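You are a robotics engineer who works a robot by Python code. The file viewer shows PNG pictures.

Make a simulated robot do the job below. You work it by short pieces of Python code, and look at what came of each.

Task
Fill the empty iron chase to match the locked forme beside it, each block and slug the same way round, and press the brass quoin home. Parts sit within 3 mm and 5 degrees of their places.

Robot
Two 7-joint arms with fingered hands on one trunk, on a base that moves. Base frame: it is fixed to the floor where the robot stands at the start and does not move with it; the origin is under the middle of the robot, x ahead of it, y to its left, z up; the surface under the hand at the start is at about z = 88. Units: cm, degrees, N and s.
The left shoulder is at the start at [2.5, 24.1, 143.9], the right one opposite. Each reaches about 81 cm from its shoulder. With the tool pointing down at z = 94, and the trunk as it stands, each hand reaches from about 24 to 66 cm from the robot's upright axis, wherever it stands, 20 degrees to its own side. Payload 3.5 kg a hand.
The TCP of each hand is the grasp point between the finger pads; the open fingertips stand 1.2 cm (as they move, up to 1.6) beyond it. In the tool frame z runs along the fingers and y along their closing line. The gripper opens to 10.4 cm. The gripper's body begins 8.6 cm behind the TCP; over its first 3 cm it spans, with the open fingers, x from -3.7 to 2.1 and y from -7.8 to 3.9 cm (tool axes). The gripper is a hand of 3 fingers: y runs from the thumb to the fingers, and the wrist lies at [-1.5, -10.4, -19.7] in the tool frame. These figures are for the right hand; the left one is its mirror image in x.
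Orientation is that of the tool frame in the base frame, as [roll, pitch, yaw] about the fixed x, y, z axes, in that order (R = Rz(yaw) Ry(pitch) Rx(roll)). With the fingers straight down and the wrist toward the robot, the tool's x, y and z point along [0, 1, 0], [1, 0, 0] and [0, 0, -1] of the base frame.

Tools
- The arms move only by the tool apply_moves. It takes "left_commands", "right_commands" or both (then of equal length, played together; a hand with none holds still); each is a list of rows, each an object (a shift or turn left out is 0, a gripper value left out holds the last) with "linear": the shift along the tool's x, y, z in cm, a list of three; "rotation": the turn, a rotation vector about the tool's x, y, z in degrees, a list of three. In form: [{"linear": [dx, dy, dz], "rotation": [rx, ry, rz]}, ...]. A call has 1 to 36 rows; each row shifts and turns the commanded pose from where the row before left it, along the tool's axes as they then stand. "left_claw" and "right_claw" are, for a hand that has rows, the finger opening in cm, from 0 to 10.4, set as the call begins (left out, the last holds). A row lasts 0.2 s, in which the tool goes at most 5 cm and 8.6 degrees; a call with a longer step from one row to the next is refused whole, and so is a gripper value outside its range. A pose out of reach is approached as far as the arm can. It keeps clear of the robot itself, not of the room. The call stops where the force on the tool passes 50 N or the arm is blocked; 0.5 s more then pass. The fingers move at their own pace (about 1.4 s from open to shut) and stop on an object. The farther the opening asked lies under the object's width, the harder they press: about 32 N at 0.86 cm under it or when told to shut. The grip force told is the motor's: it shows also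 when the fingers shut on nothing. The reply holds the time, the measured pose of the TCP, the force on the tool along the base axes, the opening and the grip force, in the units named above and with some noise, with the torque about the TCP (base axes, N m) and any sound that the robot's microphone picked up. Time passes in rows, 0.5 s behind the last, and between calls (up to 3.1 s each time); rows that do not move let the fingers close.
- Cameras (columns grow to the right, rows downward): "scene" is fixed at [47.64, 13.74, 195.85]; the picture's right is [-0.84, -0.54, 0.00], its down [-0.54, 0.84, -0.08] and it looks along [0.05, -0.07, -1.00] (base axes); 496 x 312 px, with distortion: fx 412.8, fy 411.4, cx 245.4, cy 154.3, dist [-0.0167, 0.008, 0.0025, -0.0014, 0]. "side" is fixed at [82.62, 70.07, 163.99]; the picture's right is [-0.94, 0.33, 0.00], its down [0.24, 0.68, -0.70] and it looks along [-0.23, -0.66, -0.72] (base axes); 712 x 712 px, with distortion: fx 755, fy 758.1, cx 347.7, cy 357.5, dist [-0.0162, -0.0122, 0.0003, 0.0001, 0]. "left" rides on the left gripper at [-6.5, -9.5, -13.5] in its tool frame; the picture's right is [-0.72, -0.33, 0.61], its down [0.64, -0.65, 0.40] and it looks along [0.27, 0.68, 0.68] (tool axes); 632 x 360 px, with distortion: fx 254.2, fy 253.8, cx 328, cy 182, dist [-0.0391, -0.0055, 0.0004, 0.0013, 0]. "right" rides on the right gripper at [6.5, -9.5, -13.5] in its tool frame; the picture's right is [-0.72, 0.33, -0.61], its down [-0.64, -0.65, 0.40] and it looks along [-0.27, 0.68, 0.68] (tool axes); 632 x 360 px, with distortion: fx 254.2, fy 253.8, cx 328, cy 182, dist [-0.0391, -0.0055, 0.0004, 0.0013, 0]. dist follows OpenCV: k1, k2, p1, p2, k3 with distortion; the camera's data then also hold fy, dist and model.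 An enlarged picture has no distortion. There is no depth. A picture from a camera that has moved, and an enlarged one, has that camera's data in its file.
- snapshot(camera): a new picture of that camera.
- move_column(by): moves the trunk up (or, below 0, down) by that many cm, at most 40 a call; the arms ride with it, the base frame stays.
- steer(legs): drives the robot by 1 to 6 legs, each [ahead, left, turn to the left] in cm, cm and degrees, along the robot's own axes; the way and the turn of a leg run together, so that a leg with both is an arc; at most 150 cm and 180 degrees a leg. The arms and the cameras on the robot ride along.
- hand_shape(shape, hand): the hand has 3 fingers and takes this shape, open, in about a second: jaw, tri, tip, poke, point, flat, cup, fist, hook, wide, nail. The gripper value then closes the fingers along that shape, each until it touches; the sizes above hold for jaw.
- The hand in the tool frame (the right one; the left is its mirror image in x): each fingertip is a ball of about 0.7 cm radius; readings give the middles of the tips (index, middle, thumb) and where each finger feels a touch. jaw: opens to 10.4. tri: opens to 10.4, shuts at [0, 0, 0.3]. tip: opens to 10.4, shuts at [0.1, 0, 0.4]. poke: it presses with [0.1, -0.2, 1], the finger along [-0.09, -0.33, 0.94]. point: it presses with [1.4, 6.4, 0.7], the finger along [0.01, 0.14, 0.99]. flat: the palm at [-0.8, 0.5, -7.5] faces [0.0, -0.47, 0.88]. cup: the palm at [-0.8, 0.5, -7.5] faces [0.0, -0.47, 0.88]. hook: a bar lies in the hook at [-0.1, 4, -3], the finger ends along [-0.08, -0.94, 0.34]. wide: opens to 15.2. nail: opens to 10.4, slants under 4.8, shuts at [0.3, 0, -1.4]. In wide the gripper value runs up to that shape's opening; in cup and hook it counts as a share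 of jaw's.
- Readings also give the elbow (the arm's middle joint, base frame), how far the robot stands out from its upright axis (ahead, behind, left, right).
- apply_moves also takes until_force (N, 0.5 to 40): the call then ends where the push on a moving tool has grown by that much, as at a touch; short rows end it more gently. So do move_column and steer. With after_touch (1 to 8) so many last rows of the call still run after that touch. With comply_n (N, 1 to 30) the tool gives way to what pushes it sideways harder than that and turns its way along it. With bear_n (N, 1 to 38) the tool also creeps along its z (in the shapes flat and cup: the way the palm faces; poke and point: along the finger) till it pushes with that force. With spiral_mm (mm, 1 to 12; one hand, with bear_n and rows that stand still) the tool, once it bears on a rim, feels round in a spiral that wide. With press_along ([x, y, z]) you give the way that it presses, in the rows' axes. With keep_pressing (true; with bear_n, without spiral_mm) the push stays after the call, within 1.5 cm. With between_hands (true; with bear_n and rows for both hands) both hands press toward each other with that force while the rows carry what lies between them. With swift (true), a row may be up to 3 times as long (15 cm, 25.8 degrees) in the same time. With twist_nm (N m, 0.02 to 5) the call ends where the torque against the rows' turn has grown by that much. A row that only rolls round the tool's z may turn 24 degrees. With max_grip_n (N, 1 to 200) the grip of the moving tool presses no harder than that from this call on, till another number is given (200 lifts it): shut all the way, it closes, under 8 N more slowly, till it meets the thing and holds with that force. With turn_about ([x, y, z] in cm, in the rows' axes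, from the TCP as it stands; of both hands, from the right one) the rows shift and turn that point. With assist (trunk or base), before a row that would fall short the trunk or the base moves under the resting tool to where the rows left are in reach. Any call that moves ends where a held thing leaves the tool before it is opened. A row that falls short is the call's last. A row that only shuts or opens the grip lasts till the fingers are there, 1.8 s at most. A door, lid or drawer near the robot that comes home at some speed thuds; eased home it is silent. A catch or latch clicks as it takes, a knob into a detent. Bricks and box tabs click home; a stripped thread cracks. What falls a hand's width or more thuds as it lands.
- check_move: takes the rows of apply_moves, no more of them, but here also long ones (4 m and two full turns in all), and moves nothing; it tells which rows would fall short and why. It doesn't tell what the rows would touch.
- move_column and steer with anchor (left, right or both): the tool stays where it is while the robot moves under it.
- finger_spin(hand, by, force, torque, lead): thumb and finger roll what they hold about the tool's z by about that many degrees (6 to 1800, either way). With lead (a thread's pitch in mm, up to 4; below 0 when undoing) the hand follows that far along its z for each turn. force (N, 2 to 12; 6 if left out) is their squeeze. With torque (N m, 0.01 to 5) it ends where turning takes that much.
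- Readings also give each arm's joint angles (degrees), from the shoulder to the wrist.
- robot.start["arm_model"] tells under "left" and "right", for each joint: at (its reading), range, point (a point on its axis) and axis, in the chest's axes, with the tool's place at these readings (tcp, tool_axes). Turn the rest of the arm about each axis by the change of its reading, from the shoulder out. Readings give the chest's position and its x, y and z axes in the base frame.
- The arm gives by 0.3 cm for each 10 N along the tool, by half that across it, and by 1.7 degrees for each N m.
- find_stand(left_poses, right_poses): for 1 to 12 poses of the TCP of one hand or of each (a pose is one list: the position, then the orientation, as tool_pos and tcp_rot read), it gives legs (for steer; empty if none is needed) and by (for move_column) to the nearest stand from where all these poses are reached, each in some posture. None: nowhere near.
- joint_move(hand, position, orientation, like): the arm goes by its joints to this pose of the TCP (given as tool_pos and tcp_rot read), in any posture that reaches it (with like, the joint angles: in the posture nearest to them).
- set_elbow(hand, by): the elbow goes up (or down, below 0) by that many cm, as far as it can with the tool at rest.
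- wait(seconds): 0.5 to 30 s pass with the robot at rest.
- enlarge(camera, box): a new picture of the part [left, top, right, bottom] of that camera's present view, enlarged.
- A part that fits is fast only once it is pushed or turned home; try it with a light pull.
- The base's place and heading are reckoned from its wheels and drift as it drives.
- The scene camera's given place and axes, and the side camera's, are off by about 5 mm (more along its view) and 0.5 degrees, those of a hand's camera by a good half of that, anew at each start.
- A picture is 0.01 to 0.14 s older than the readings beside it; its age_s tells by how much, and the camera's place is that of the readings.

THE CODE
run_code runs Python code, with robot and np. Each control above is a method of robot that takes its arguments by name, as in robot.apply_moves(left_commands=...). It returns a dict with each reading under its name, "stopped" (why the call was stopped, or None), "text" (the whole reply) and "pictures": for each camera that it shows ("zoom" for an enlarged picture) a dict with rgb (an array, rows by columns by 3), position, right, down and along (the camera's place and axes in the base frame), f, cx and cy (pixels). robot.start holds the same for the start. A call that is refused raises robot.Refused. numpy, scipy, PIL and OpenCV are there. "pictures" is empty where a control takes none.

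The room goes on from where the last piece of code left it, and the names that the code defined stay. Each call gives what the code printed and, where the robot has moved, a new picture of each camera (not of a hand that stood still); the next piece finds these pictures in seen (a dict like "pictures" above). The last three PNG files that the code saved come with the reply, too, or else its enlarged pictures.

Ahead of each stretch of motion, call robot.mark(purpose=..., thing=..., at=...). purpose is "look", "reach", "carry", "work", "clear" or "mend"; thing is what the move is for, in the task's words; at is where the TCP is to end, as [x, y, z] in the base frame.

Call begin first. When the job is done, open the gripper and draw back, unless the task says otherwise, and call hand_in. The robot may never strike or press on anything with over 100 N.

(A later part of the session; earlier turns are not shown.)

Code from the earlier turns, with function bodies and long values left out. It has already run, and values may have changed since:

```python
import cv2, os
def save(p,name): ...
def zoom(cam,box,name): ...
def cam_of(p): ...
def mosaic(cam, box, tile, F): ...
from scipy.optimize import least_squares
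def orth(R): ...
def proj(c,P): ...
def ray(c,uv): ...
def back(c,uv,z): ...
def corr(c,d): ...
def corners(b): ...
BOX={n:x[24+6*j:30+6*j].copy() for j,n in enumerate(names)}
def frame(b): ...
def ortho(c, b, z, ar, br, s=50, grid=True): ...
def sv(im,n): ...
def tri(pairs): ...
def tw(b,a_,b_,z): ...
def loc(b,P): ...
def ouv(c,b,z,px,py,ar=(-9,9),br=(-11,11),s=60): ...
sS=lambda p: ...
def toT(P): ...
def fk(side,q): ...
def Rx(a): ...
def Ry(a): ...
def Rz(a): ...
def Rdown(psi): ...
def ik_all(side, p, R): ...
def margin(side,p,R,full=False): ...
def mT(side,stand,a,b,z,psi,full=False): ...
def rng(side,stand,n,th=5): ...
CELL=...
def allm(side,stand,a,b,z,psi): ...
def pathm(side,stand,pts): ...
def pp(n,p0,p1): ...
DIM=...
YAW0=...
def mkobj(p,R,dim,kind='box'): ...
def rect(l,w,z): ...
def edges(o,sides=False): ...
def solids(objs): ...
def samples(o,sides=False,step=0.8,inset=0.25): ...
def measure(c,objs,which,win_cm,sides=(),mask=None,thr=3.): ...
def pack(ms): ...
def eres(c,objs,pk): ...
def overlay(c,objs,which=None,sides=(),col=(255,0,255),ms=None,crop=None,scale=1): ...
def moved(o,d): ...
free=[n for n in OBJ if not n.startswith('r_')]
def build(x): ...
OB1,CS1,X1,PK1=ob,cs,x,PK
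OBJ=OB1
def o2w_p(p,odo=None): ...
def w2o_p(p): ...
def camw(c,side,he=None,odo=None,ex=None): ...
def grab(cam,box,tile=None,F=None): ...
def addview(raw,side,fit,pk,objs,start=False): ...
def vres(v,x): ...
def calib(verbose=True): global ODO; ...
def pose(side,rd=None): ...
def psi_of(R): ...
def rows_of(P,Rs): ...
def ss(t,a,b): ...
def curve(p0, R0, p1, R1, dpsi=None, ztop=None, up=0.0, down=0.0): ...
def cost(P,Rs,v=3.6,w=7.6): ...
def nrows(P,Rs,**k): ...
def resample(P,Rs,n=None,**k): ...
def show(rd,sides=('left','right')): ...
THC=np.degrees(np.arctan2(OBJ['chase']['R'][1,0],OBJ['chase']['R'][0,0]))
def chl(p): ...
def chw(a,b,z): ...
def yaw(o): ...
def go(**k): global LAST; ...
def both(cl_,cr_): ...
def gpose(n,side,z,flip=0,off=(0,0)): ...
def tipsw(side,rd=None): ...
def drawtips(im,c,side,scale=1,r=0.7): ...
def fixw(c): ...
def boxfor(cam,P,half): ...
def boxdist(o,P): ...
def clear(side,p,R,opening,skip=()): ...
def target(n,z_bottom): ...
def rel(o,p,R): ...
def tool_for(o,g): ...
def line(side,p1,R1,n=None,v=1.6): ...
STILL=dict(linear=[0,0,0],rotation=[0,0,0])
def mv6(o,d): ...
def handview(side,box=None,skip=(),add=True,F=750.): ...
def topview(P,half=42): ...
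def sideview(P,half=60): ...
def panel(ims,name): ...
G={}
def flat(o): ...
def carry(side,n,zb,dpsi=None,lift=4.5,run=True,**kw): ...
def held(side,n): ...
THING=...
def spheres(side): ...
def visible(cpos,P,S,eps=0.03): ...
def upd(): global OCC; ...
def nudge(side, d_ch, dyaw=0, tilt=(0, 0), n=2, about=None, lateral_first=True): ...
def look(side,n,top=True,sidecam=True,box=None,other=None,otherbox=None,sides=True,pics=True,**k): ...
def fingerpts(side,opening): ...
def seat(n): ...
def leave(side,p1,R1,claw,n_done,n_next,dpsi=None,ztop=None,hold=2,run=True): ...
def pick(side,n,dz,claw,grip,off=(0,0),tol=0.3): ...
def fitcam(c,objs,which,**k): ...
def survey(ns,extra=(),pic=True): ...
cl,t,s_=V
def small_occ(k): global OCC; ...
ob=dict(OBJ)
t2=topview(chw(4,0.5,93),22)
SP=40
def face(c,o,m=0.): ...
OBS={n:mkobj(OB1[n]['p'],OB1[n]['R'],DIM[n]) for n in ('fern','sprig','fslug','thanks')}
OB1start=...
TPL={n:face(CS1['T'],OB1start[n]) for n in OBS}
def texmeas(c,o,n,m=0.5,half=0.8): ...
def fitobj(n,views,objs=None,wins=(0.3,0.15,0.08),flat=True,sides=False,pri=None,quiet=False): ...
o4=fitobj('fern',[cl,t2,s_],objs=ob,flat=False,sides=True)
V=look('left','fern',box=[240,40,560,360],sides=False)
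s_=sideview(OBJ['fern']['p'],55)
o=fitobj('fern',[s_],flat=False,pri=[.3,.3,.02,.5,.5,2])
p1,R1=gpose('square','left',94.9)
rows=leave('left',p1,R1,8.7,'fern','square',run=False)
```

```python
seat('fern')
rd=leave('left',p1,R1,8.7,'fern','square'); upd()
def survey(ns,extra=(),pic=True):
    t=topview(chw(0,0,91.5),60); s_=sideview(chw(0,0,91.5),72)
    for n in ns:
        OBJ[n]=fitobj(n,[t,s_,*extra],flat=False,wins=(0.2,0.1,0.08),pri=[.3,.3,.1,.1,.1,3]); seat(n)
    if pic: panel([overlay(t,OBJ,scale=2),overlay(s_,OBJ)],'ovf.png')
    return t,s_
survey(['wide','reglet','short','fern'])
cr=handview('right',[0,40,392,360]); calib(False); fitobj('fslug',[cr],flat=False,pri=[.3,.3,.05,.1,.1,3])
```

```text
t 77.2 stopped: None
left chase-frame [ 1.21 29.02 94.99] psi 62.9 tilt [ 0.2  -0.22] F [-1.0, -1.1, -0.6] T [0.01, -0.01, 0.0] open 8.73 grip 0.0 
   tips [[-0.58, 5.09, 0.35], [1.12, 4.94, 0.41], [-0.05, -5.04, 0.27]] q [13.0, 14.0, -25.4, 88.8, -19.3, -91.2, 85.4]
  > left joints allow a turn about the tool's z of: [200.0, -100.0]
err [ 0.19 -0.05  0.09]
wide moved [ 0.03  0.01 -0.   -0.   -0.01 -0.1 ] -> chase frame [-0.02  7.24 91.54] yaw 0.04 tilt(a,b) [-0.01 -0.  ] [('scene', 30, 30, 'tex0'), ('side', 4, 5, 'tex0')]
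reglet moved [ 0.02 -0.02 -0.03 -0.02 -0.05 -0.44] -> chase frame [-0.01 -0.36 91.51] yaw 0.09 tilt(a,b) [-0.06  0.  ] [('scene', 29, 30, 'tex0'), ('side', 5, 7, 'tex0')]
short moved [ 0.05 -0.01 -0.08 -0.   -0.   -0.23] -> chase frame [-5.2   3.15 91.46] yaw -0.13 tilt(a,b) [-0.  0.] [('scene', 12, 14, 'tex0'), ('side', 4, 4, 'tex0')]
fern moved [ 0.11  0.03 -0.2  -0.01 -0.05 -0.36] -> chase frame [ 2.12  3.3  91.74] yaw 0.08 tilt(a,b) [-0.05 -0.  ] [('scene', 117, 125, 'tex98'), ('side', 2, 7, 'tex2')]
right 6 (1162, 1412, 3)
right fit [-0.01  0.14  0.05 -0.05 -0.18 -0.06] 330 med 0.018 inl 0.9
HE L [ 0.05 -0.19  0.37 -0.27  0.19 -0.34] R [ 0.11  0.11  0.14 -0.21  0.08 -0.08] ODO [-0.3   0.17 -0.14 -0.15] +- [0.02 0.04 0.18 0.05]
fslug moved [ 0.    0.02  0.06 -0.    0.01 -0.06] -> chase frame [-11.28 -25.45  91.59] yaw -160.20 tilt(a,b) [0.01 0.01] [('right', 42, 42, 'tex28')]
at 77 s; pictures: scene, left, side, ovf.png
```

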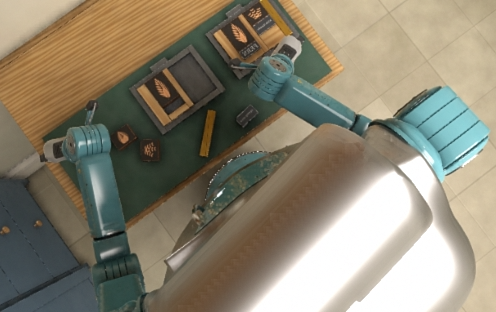

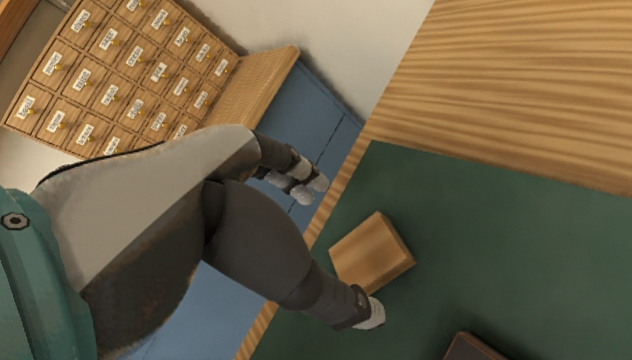

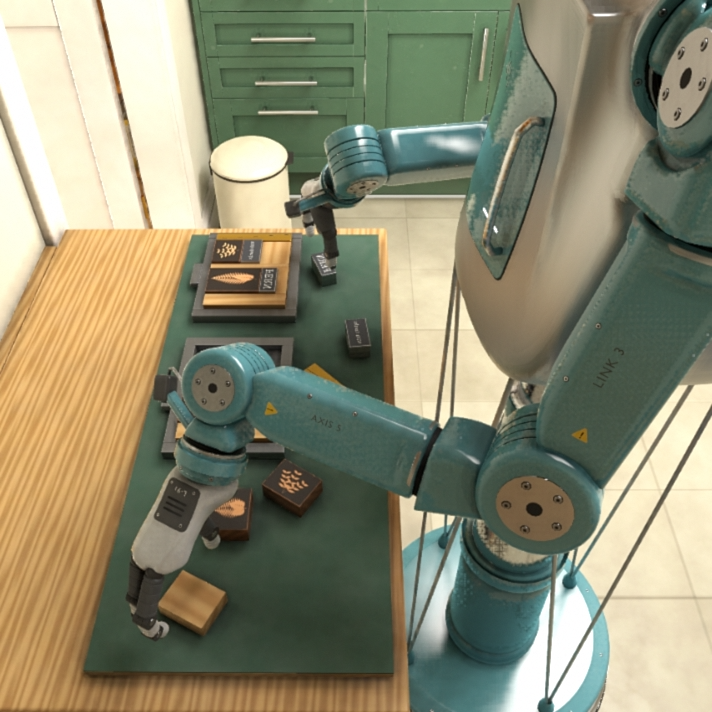

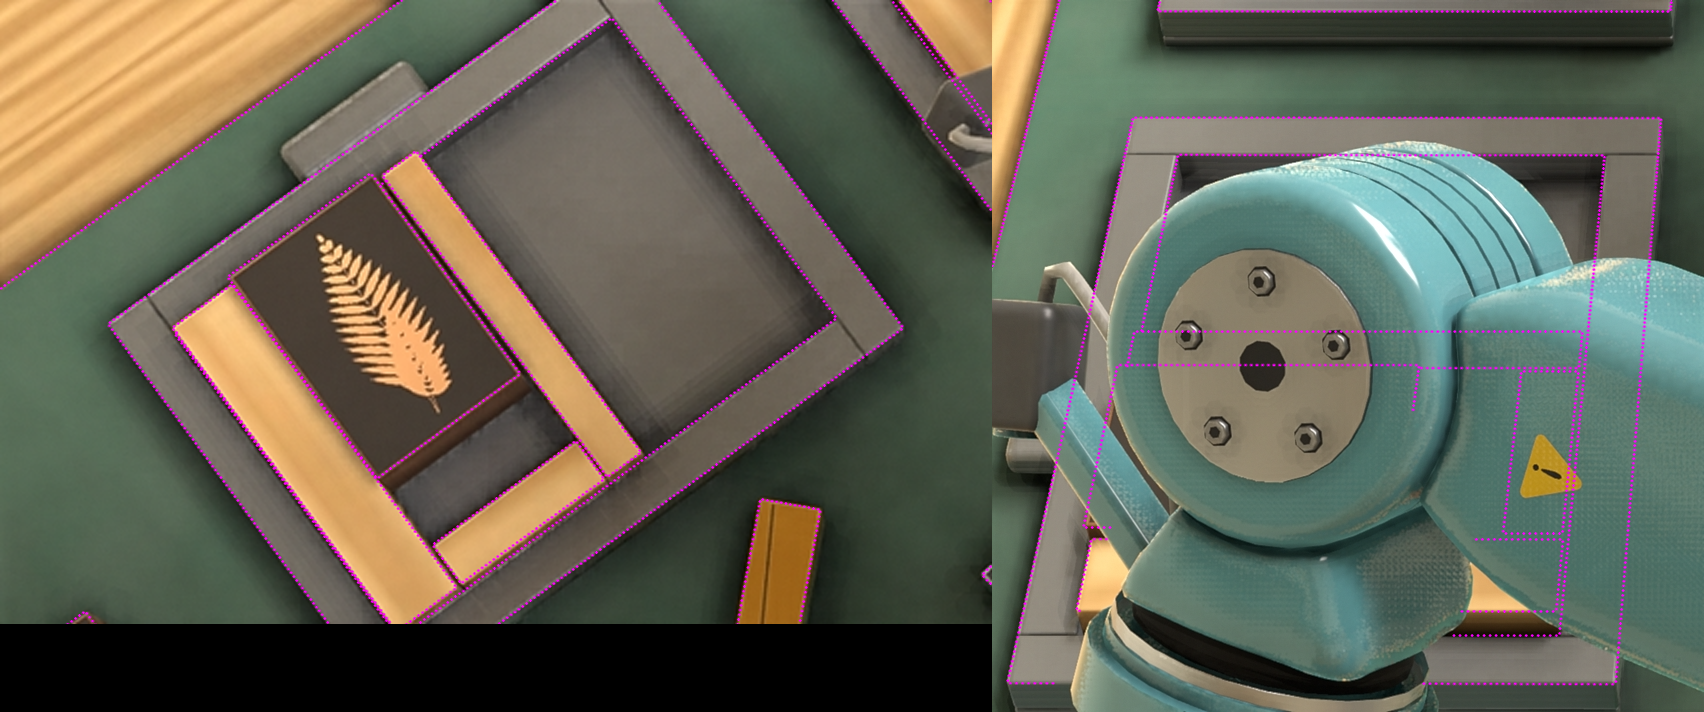

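```python
def survey(ns,usesides=True,extra=(),pic=True):
    t=topview(chw(0,0,91.5),60); V=[t,*extra]
    if usesides: V.append(sideview(chw(0,0,91.5),72))
    for n in ns:
        OBJ[n]=fitobj(n,V,flat=False,wins=(0.2,0.1,0.08),pri=[.3,.3,.002,.02,.02,3]); seat(n)
    if pic: panel([overlay(c,OBJ,scale=2 if c['name']=='scene' else 1) for c in V],'ovf.png')
    return V
survey(['wide','reglet','short','fern'],usesides=False,pic=False)
ok=pick('right','fslug',0.05,6.7,22,tol=0.4)
if ok: V=look('right','fslug',sidecam=True,pri=[.3,.3,.1,2,2,5],box=[60,40,392,360])
```

```text
wide moved [-0.01  0.    0.   -0.   -0.    0.01] -> chase frame [-0.03  7.24 91.54] yaw 0.05 tilt(a,b) [-0. -0.] [('scene', 30, 30, 'tex0')]
reglet moved [-0.01  0.    0.   -0.   -0.    0.19] -> chase frame [-0.02 -0.36 91.54] yaw 0.28 tilt(a,b) [-0.  0.] [('scene', 30, 30, 'tex0')]
short moved [-0.03  0.01  0.   -0.   -0.    0.16] -> chase frame [-5.23  3.15 91.54] yaw 0.03 tilt(a,b) [-0.  0.] [('scene', 14, 14, 'tex0')]
fern moved [-0.06  0.02  0.   -0.   -0.    0.01] -> chase frame [ 2.06  3.29 91.94] yaw 0.10 tilt(a,b) [-0. -0.] [('scene', 117, 123, 'tex98')]
room {'fslug': 0.5}
t 79.1 stopped: None
right chase-frame [-11.29 -25.3   91.51] psi -70.3 tilt [ 0.2 -0. ] F [-1.0, -1.0, -0.6] T [0.02, 0.01, 0.01] open 6.98 grip 0.2 
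   tips [[0.69, 4.05, 0.4], [-1.03, 4.07, 0.38], [-0.07, -4.14, 0.41]] q [-8.0, 11.3, -23.9, 103.1, -30.4, -93.8, 94.8]
  > right joints allow a turn about the tool's z of: [40.0, -120.0]
err [-0.16  0.16 -0.08]
t 81.0 stopped: None
right chase-frame [-11.3  -25.28  91.48] psi -70.3 tilt [ 0.2 -0. ] F [-0.2, 1.0, -0.4] T [0.01, 0.02, 0.0] open 4.82 grip 21.8 
   tips [[0.63, 3.2, 0.51], [-1.09, 3.36, 0.3], [-0.02, -3.23, 0.27]] q [-8.1, 11.2, -23.9, 103.0, -30.4, -93.7, 94.8]
  > left_mean force: [0.07, -0.08, 0.2]
  > right_mean force: [-0.01, -0.03, -0.09]
  > right_touch: [[0.56, 2.82, 0.36], [-1.04, 2.83, 0.39], [0.04, -2.7, 0.29]]
  > right joints allow a turn about the tool's z of: [40.0, -120.0]
right 6 (1044, 1096, 3)
right fit [-0.24  0.03  0.07 -0.01 -0.04 -0.  ] 231 med 0.016 inl 0.81
fslug moved [-0.02  0.16  0.04  0.01  1.84 -0.17] -> chase frame [-11.35 -25.32  91.58] yaw -160.30 tilt(a,b) [1.74 0.62] [('right', 48, 49, 'tex28'), ('scene', 0, 0, 'tex0'), ('side', 21, 24, 'tex6')]
in hand [-0.06  0.02 -0.09]
at 81 s; pictures: scene, right, side, ovl.png, ovf.png
```

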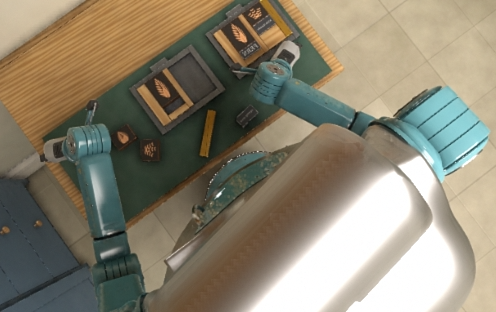

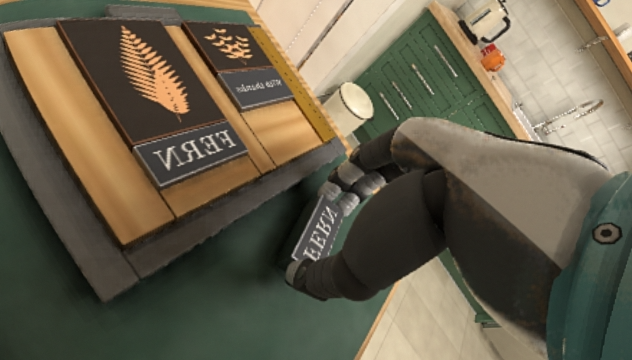

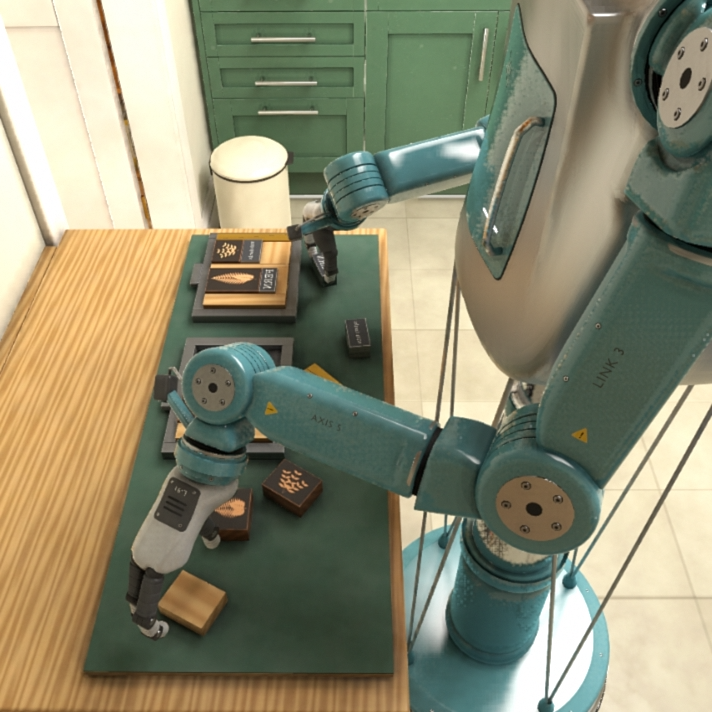

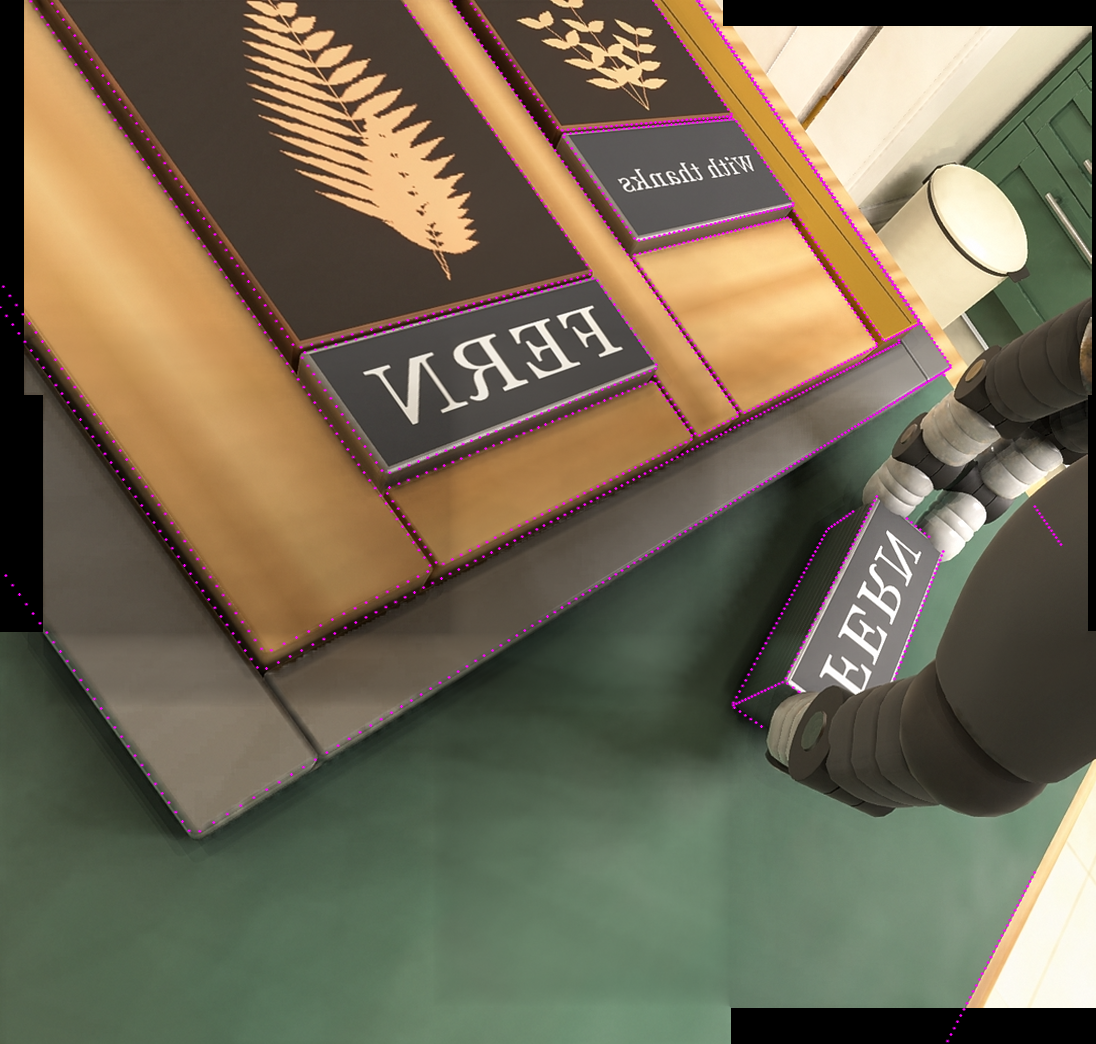

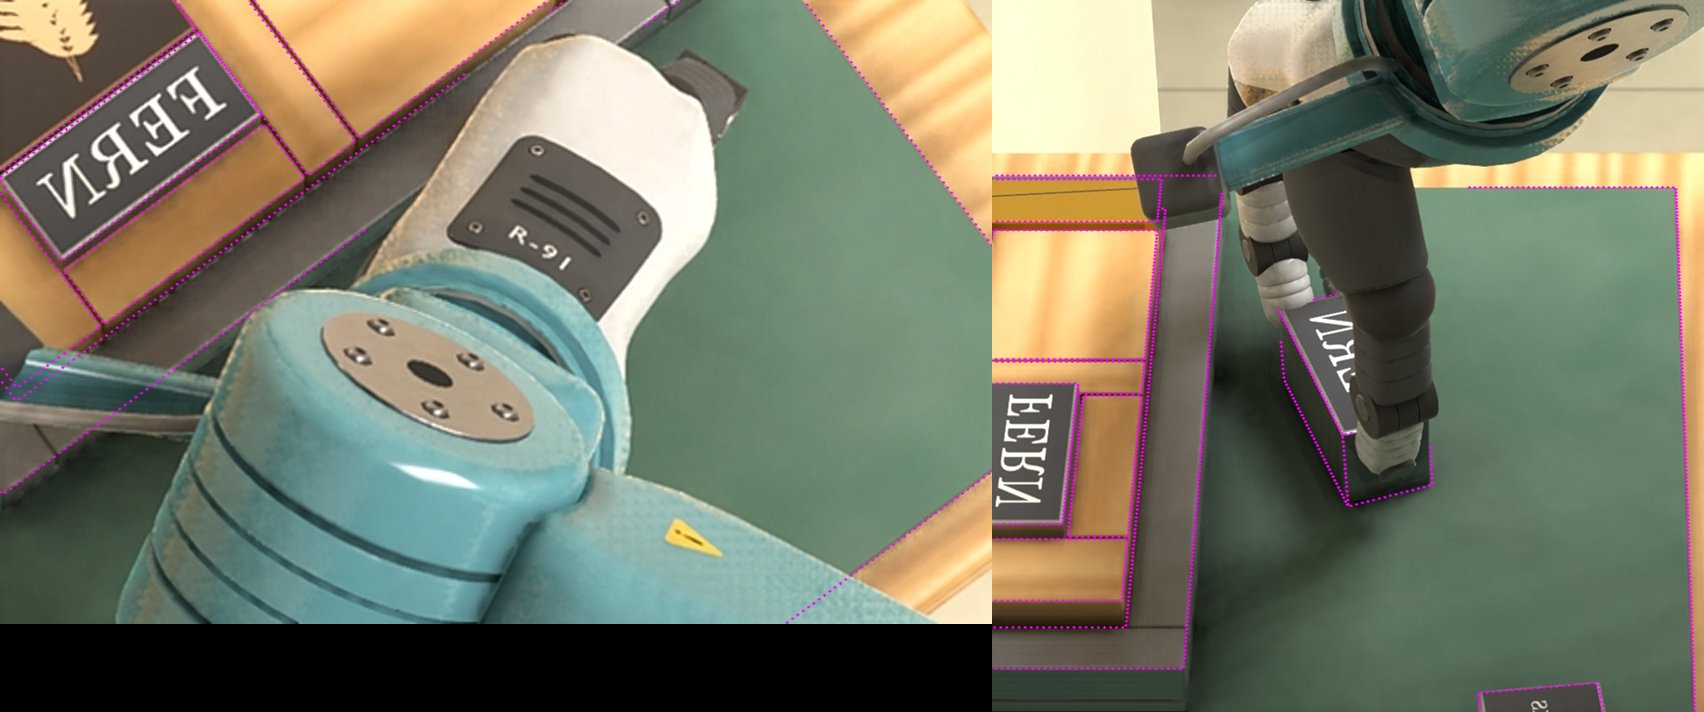

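```python
CELL['fslug']=(-3.19,3.2)
rows,p2=carry('right','fslug',92.3,dpsi=160,lift=5.2,run=False); tx=robot.check_move(right_commands=rows)['text']; print(len(rows),tx)
if tx.startswith('every row'):
    rd=carry('right','fslug',92.3,dpsi=160,lift=5.2)
    V=look('right','fslug',sidecam=False,box=[60,40,392,360])
```

```text
29 every row is in reach
right fingertips at the last pose, as now bent (base frame): [[73.6, 10.1, 94.4], [75.3, 9.6, 94.5], [72.1, 3.9, 94.5]]
t 87.3 stopped: None
right chase-frame [-3.07  3.12 94.63] psi 90.2 tilt [-0.16 -0.15] F [-0.6, -0.1, -1.1] T [-0.02, 0.01, -0.01] open 4.73 grip 22.1 
   tips [[0.62, 3.18, 0.42], [-1.1, 3.36, 0.46], [-0.02, -3.23, 0.27]] q [42.8, 14.6, -72.2, 71.6, 72.2, -50.3, -48.0]
  > right_touch: [[0.7, 2.84, 0.41], [-1.14, 2.81, 0.37], [0.03, -2.71, 0.27]]
  > right joints allow a turn about the tool's z of: [100.0, -50.0]
err [ 0.15 -0.12  0.03]
right 6 (1044, 1096, 3)
right fit [-0.02 -0.02  0.03  0.    0.14 -0.07] 168 med 0.019 inl 0.93
fslug moved [0.03 0.05 0.13 0.26 1.62 0.06] -> chase frame [-3.    3.2  94.85] yaw 0.27 tilt(a,b) [-0.34  0.5 ] [('right', 48, 50, 'tex28'), ('scene', 22, 23, 'tex8')]
in hand [-0.07  0.08 -0.22]
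at 87 s; pictures: scene, right, side, ovl.png, ovf.png
```

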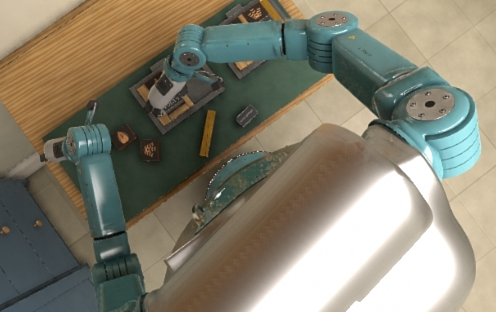

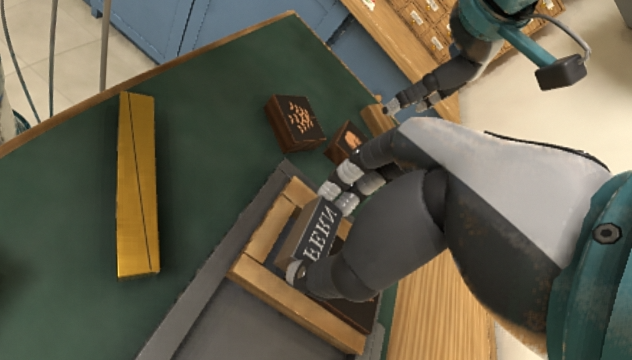

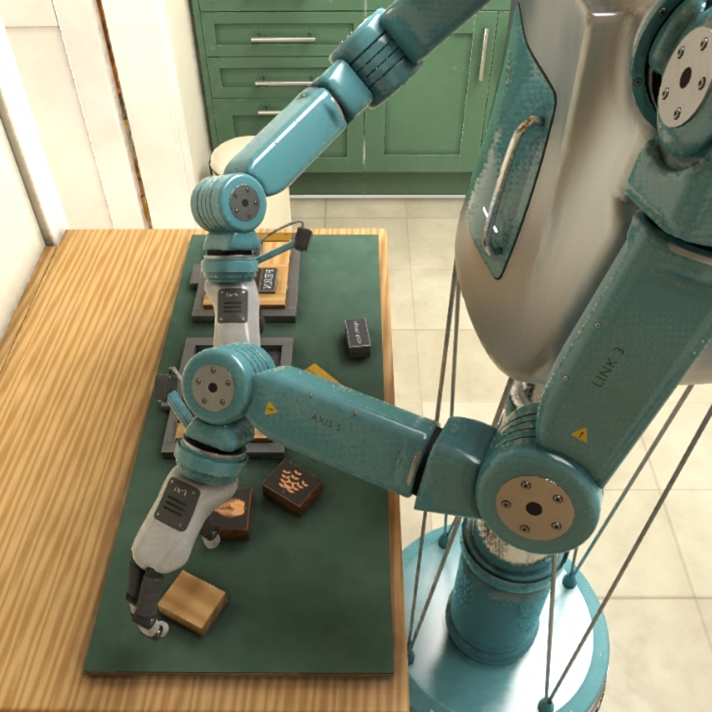

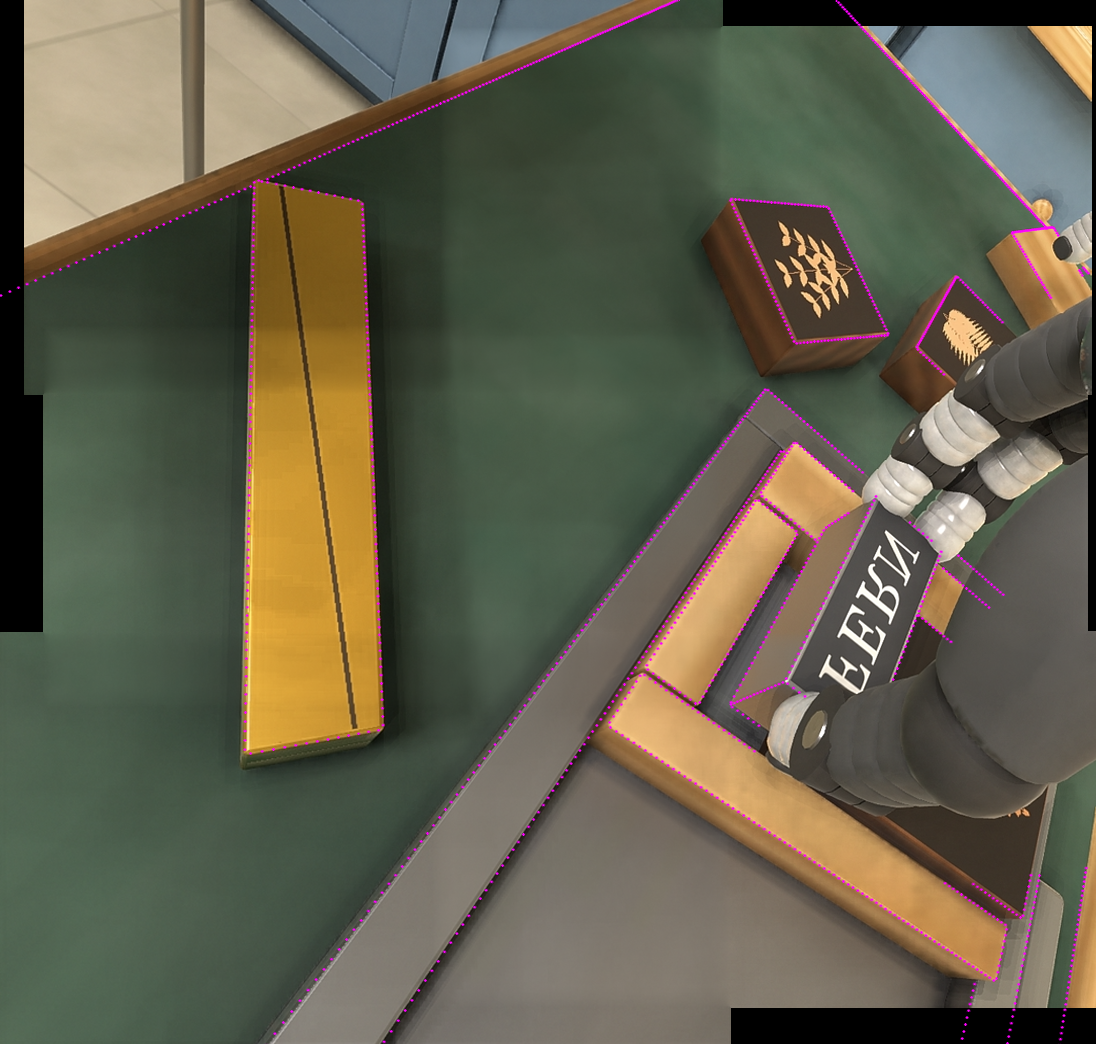

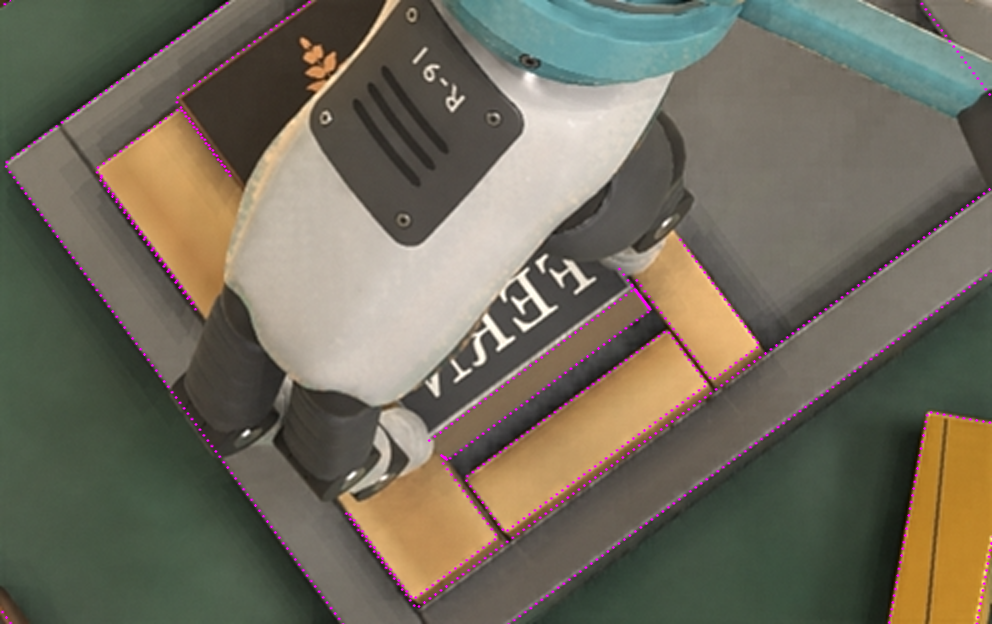

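```python
rd=go(right_commands=nudge('right',[-0.2,0.0,-0.4],n=2)); held('right','fslug'); print('predicted',chl(OBJ['fslug']['p']))
V=look('right','fslug',sidecam=False,box=[112,100,392,360],pri=[.3,.3,.15,1,1,2])
```

```text
t 88.0 stopped: None
right chase-frame [-3.34  3.18 94.35] psi 90.1 tilt [-0.16 -0.15] F [0.5, 0.1, -1.0] T [0.02, -0.01, 0.02] open 4.73 grip 21.6 
   tips [[0.62, 3.18, 0.42], [-1.1, 3.36, 0.46], [-0.02, -3.23, 0.27]] q [42.3, 14.5, -72.4, 71.3, 72.0, -49.8, -48.1]
  > right_touch: [[0.59, 2.87, 0.38], [-1.17, 2.73, 0.4], [-0.02, -2.71, 0.29]]
  > right joints allow a turn about the tool's z of: [100.0, -50.0]
predicted [-3.27  3.26 94.57]
right 6 (815, 900, 3)
right fit [-0.11 -0.02 -0.14 -0.04 -0.06 -0.01] 147 med 0.016 inl 0.89
fslug moved [-0.   -0.05 -0.15 -0.05  0.05 -0.03] -> chase frame [-3.25  3.21 94.42] yaw 0.13 tilt(a,b) [-0.3   0.57] [('right', 47, 48, 'tex28'), ('scene', 22, 23, 'tex8')]
in hand [-0.08  0.04 -0.07]
at 88 s; pictures: scene, right, side, ovl.png, ovf.png
```

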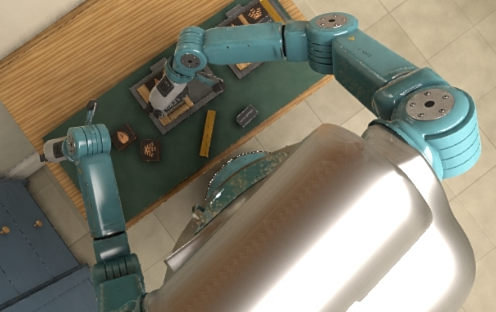

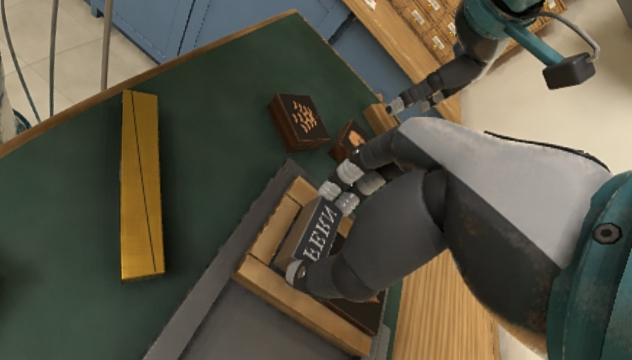

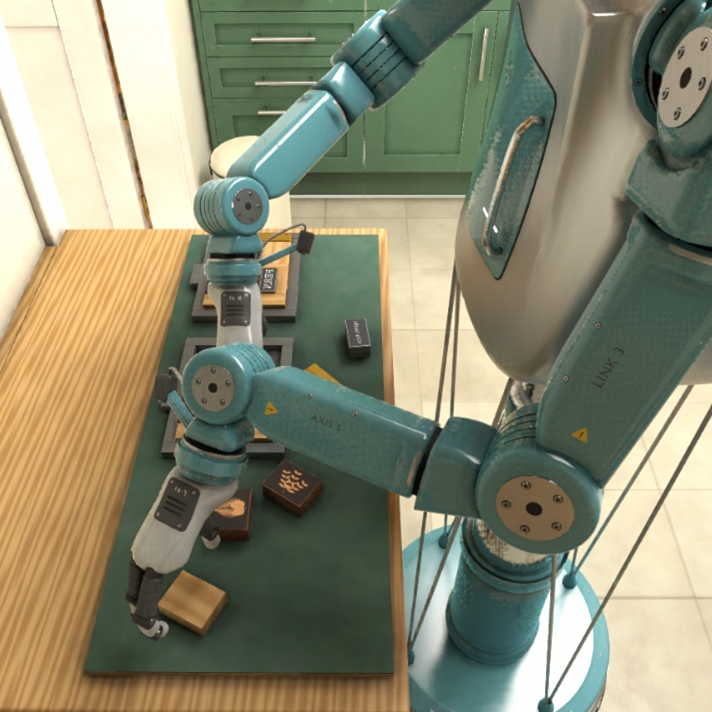

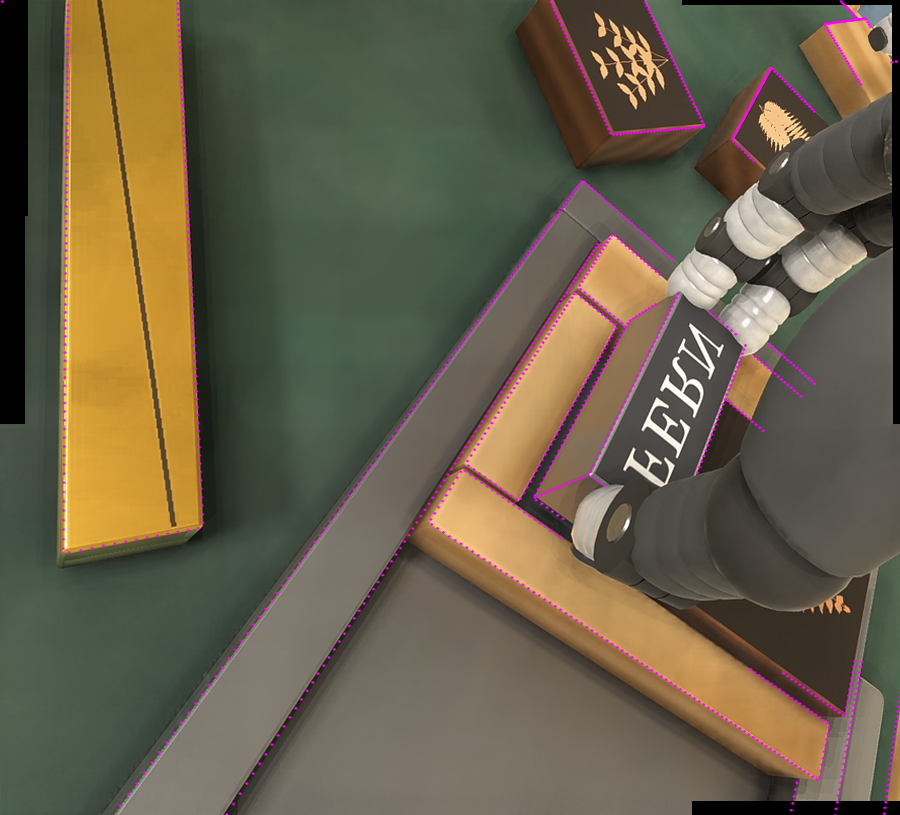

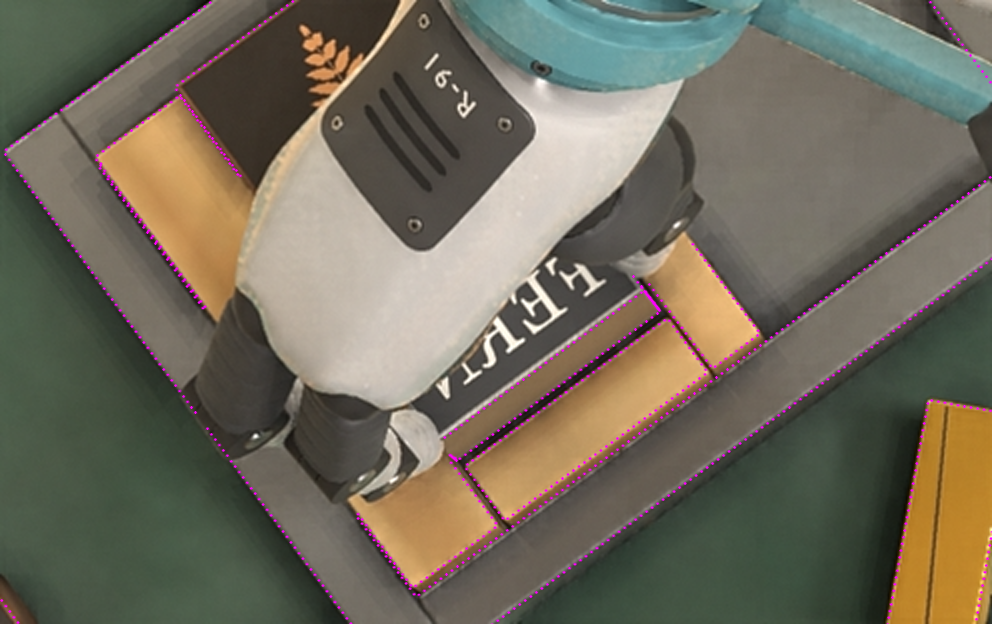

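```python
rd=go(right_commands=nudge('right',[0.04,0.0,-0.3],n=1)+nudge('right',[0,0,-1.6],n=8),until_force=3); held('right','fslug'); print('predicted',chl(OBJ['fslug']['p']))
V=look('right','fslug',sidecam=False,box=[112,100,392,360],pri=[.3,.3,.15,1,1,2],sides=False)
```

```text
t 90.5 stopped: stopped in row 9 (right hand): the force on the tool changed by as much as was asked; the commanded pose now lies on the row's line, as far along as the tool got
right chase-frame [-3.43  3.15 92.66] psi 90.1 tilt [-0.16 -0.15] F [-0.5, -0.4, -1.6] T [0.02, -0.02, -0.01] open 4.7 grip 22.1 
   tips [[0.62, 3.18, 0.42], [-1.1, 3.36, 0.46], [-0.02, -3.23, 0.27]] q [41.1, 12.8, -72.2, 67.0, 72.9, -48.2, -51.7]
  > right_touch: [[0.73, 2.81, 0.49], [-1.06, 2.85, 0.41], [-0.03, -2.72, 0.31]]
  > right joints allow a turn about the tool's z of: [90.0, -40.0]
  > stopped in row 9 (right hand): the force on the tool changed by as much as was asked; the commanded pose now lies on the row's line, as far along as the tool got
predicted [-3.35  3.19 92.73]
right 6 (815, 900, 3)
right fit [-0.19 -0.06 -0.02  0.34 -0.47  0.26] 124 med 0.017 inl 0.87
fslug moved [ 0.07  0.03 -0.08  0.13 -0.01 -0.06] -> chase frame [-3.29  3.24 92.65] yaw 0.07 tilt(a,b) [-0.26  0.44] [('right', 39, 40, 'tex28'), ('scene', 12, 12, 'tex6')]
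in hand [-0.14  0.09  0.01]
at 91 s; pictures: scene, right, side, ovl.png, ovf.png
```

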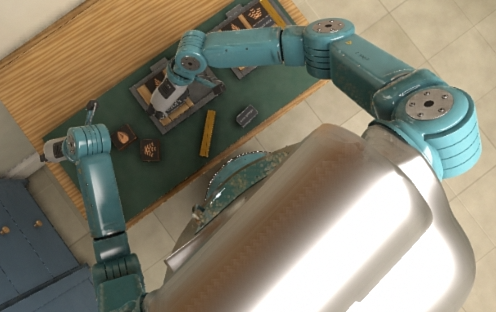

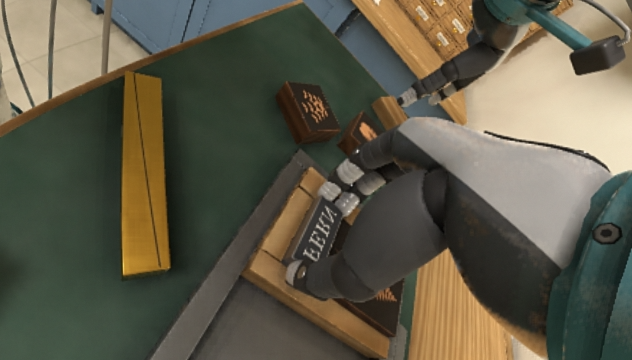

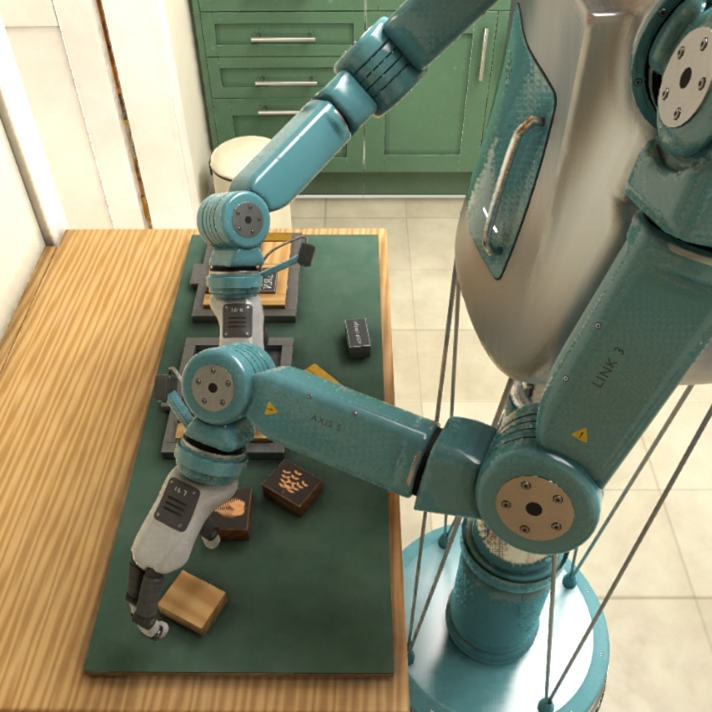

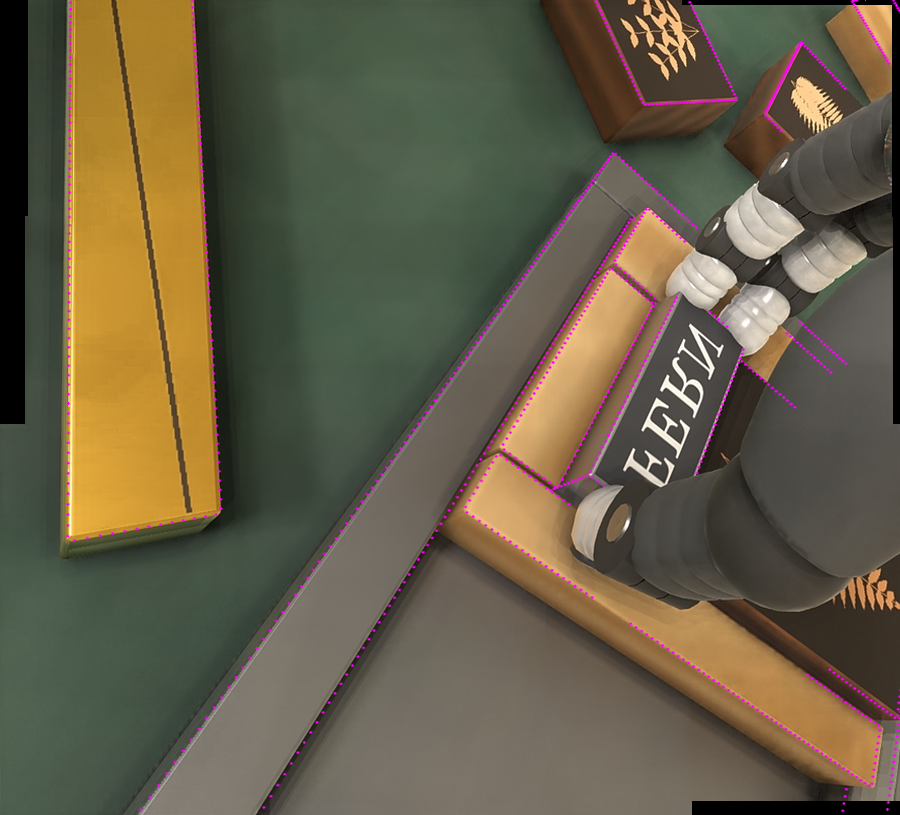

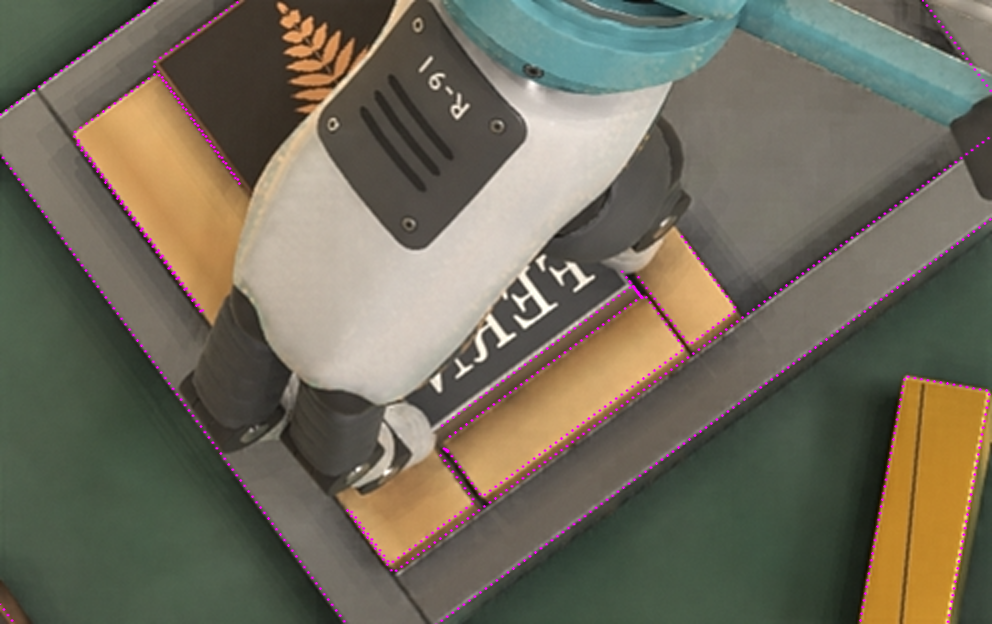

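```python
p1,R1=chw(-9,-23,98),Rdown(THC+135)
p,R=pose('right'); rows=[STILL]*3+rows_of(*resample(*curve(p,R,p1,R1,ztop=98.3,up=0.15)))
print(robot.check_move(right_commands=rows)['text'])
robot.mark(purpose='clear',thing=THING['fslug'],at=[float(v) for v in w2o_p(p1)])
rd=go(right_commands=rows,right_claw=6.2); upd(); seat('fslug')
survey(['wide','reglet','short','fern','fslug'],usesides=False)
```

```text
every row is in reach
right fingertips at the last pose, as now bent (base frame): [[56.9, -13.2, 97.6], [58.5, -12.4, 97.6], [60.3, -18.7, 97.7]]
t 95.1 stopped: None
right chase-frame [ -8.85 -22.89  97.97] psi 135.0 tilt [0.14 0.18] F [0.8, 0.6, 0.0] T [-0.02, -0.01, -0.01] open 6.21 grip 0.1 
   tips [[0.6, 3.78, 0.43], [-1.08, 3.72, 0.43], [0.0, -4.01, 0.35]] q [43.4, 45.3, -68.7, 82.6, 96.7, -80.9, -108.0]
  > right joints allow a turn about the tool's z of: [230.0, -130.0]
wide moved [ 0.01  0.04  0.   -0.   -0.   -0.12] -> chase frame [-0.03  7.28 91.54] yaw -0.07 tilt(a,b) [-0.  0.] [('scene', 30, 30, 'tex0')]
reglet moved [-0.   -0.01  0.   -0.   -0.    0.14] -> chase frame [-0.02 -0.37 91.54] yaw 0.42 tilt(a,b) [-0.  0.] [('scene', 30, 30, 'tex0')]
short moved [-0.04  0.01  0.   -0.   -0.   -0.02] -> chase frame [-5.27  3.15 91.54] yaw 0.02 tilt(a,b) [-0. -0.] [('scene', 8, 11, 'tex0')]
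fern moved [-0.   -0.    0.    0.    0.    0.02] -> chase frame [ 2.06  3.29 91.94] yaw 0.12 tilt(a,b) [ 0. -0.] [('scene', 103, 122, 'tex98')]
fslug moved [-0.02 -0.11  0.   -0.   -0.    0.72] -> chase frame [-3.28  3.13 91.94] yaw 0.79 tilt(a,b) [-0. -0.] [('scene', 38, 44, 'tex28')]
at 95 s; pictures: scene, right, side, ovf.png
```

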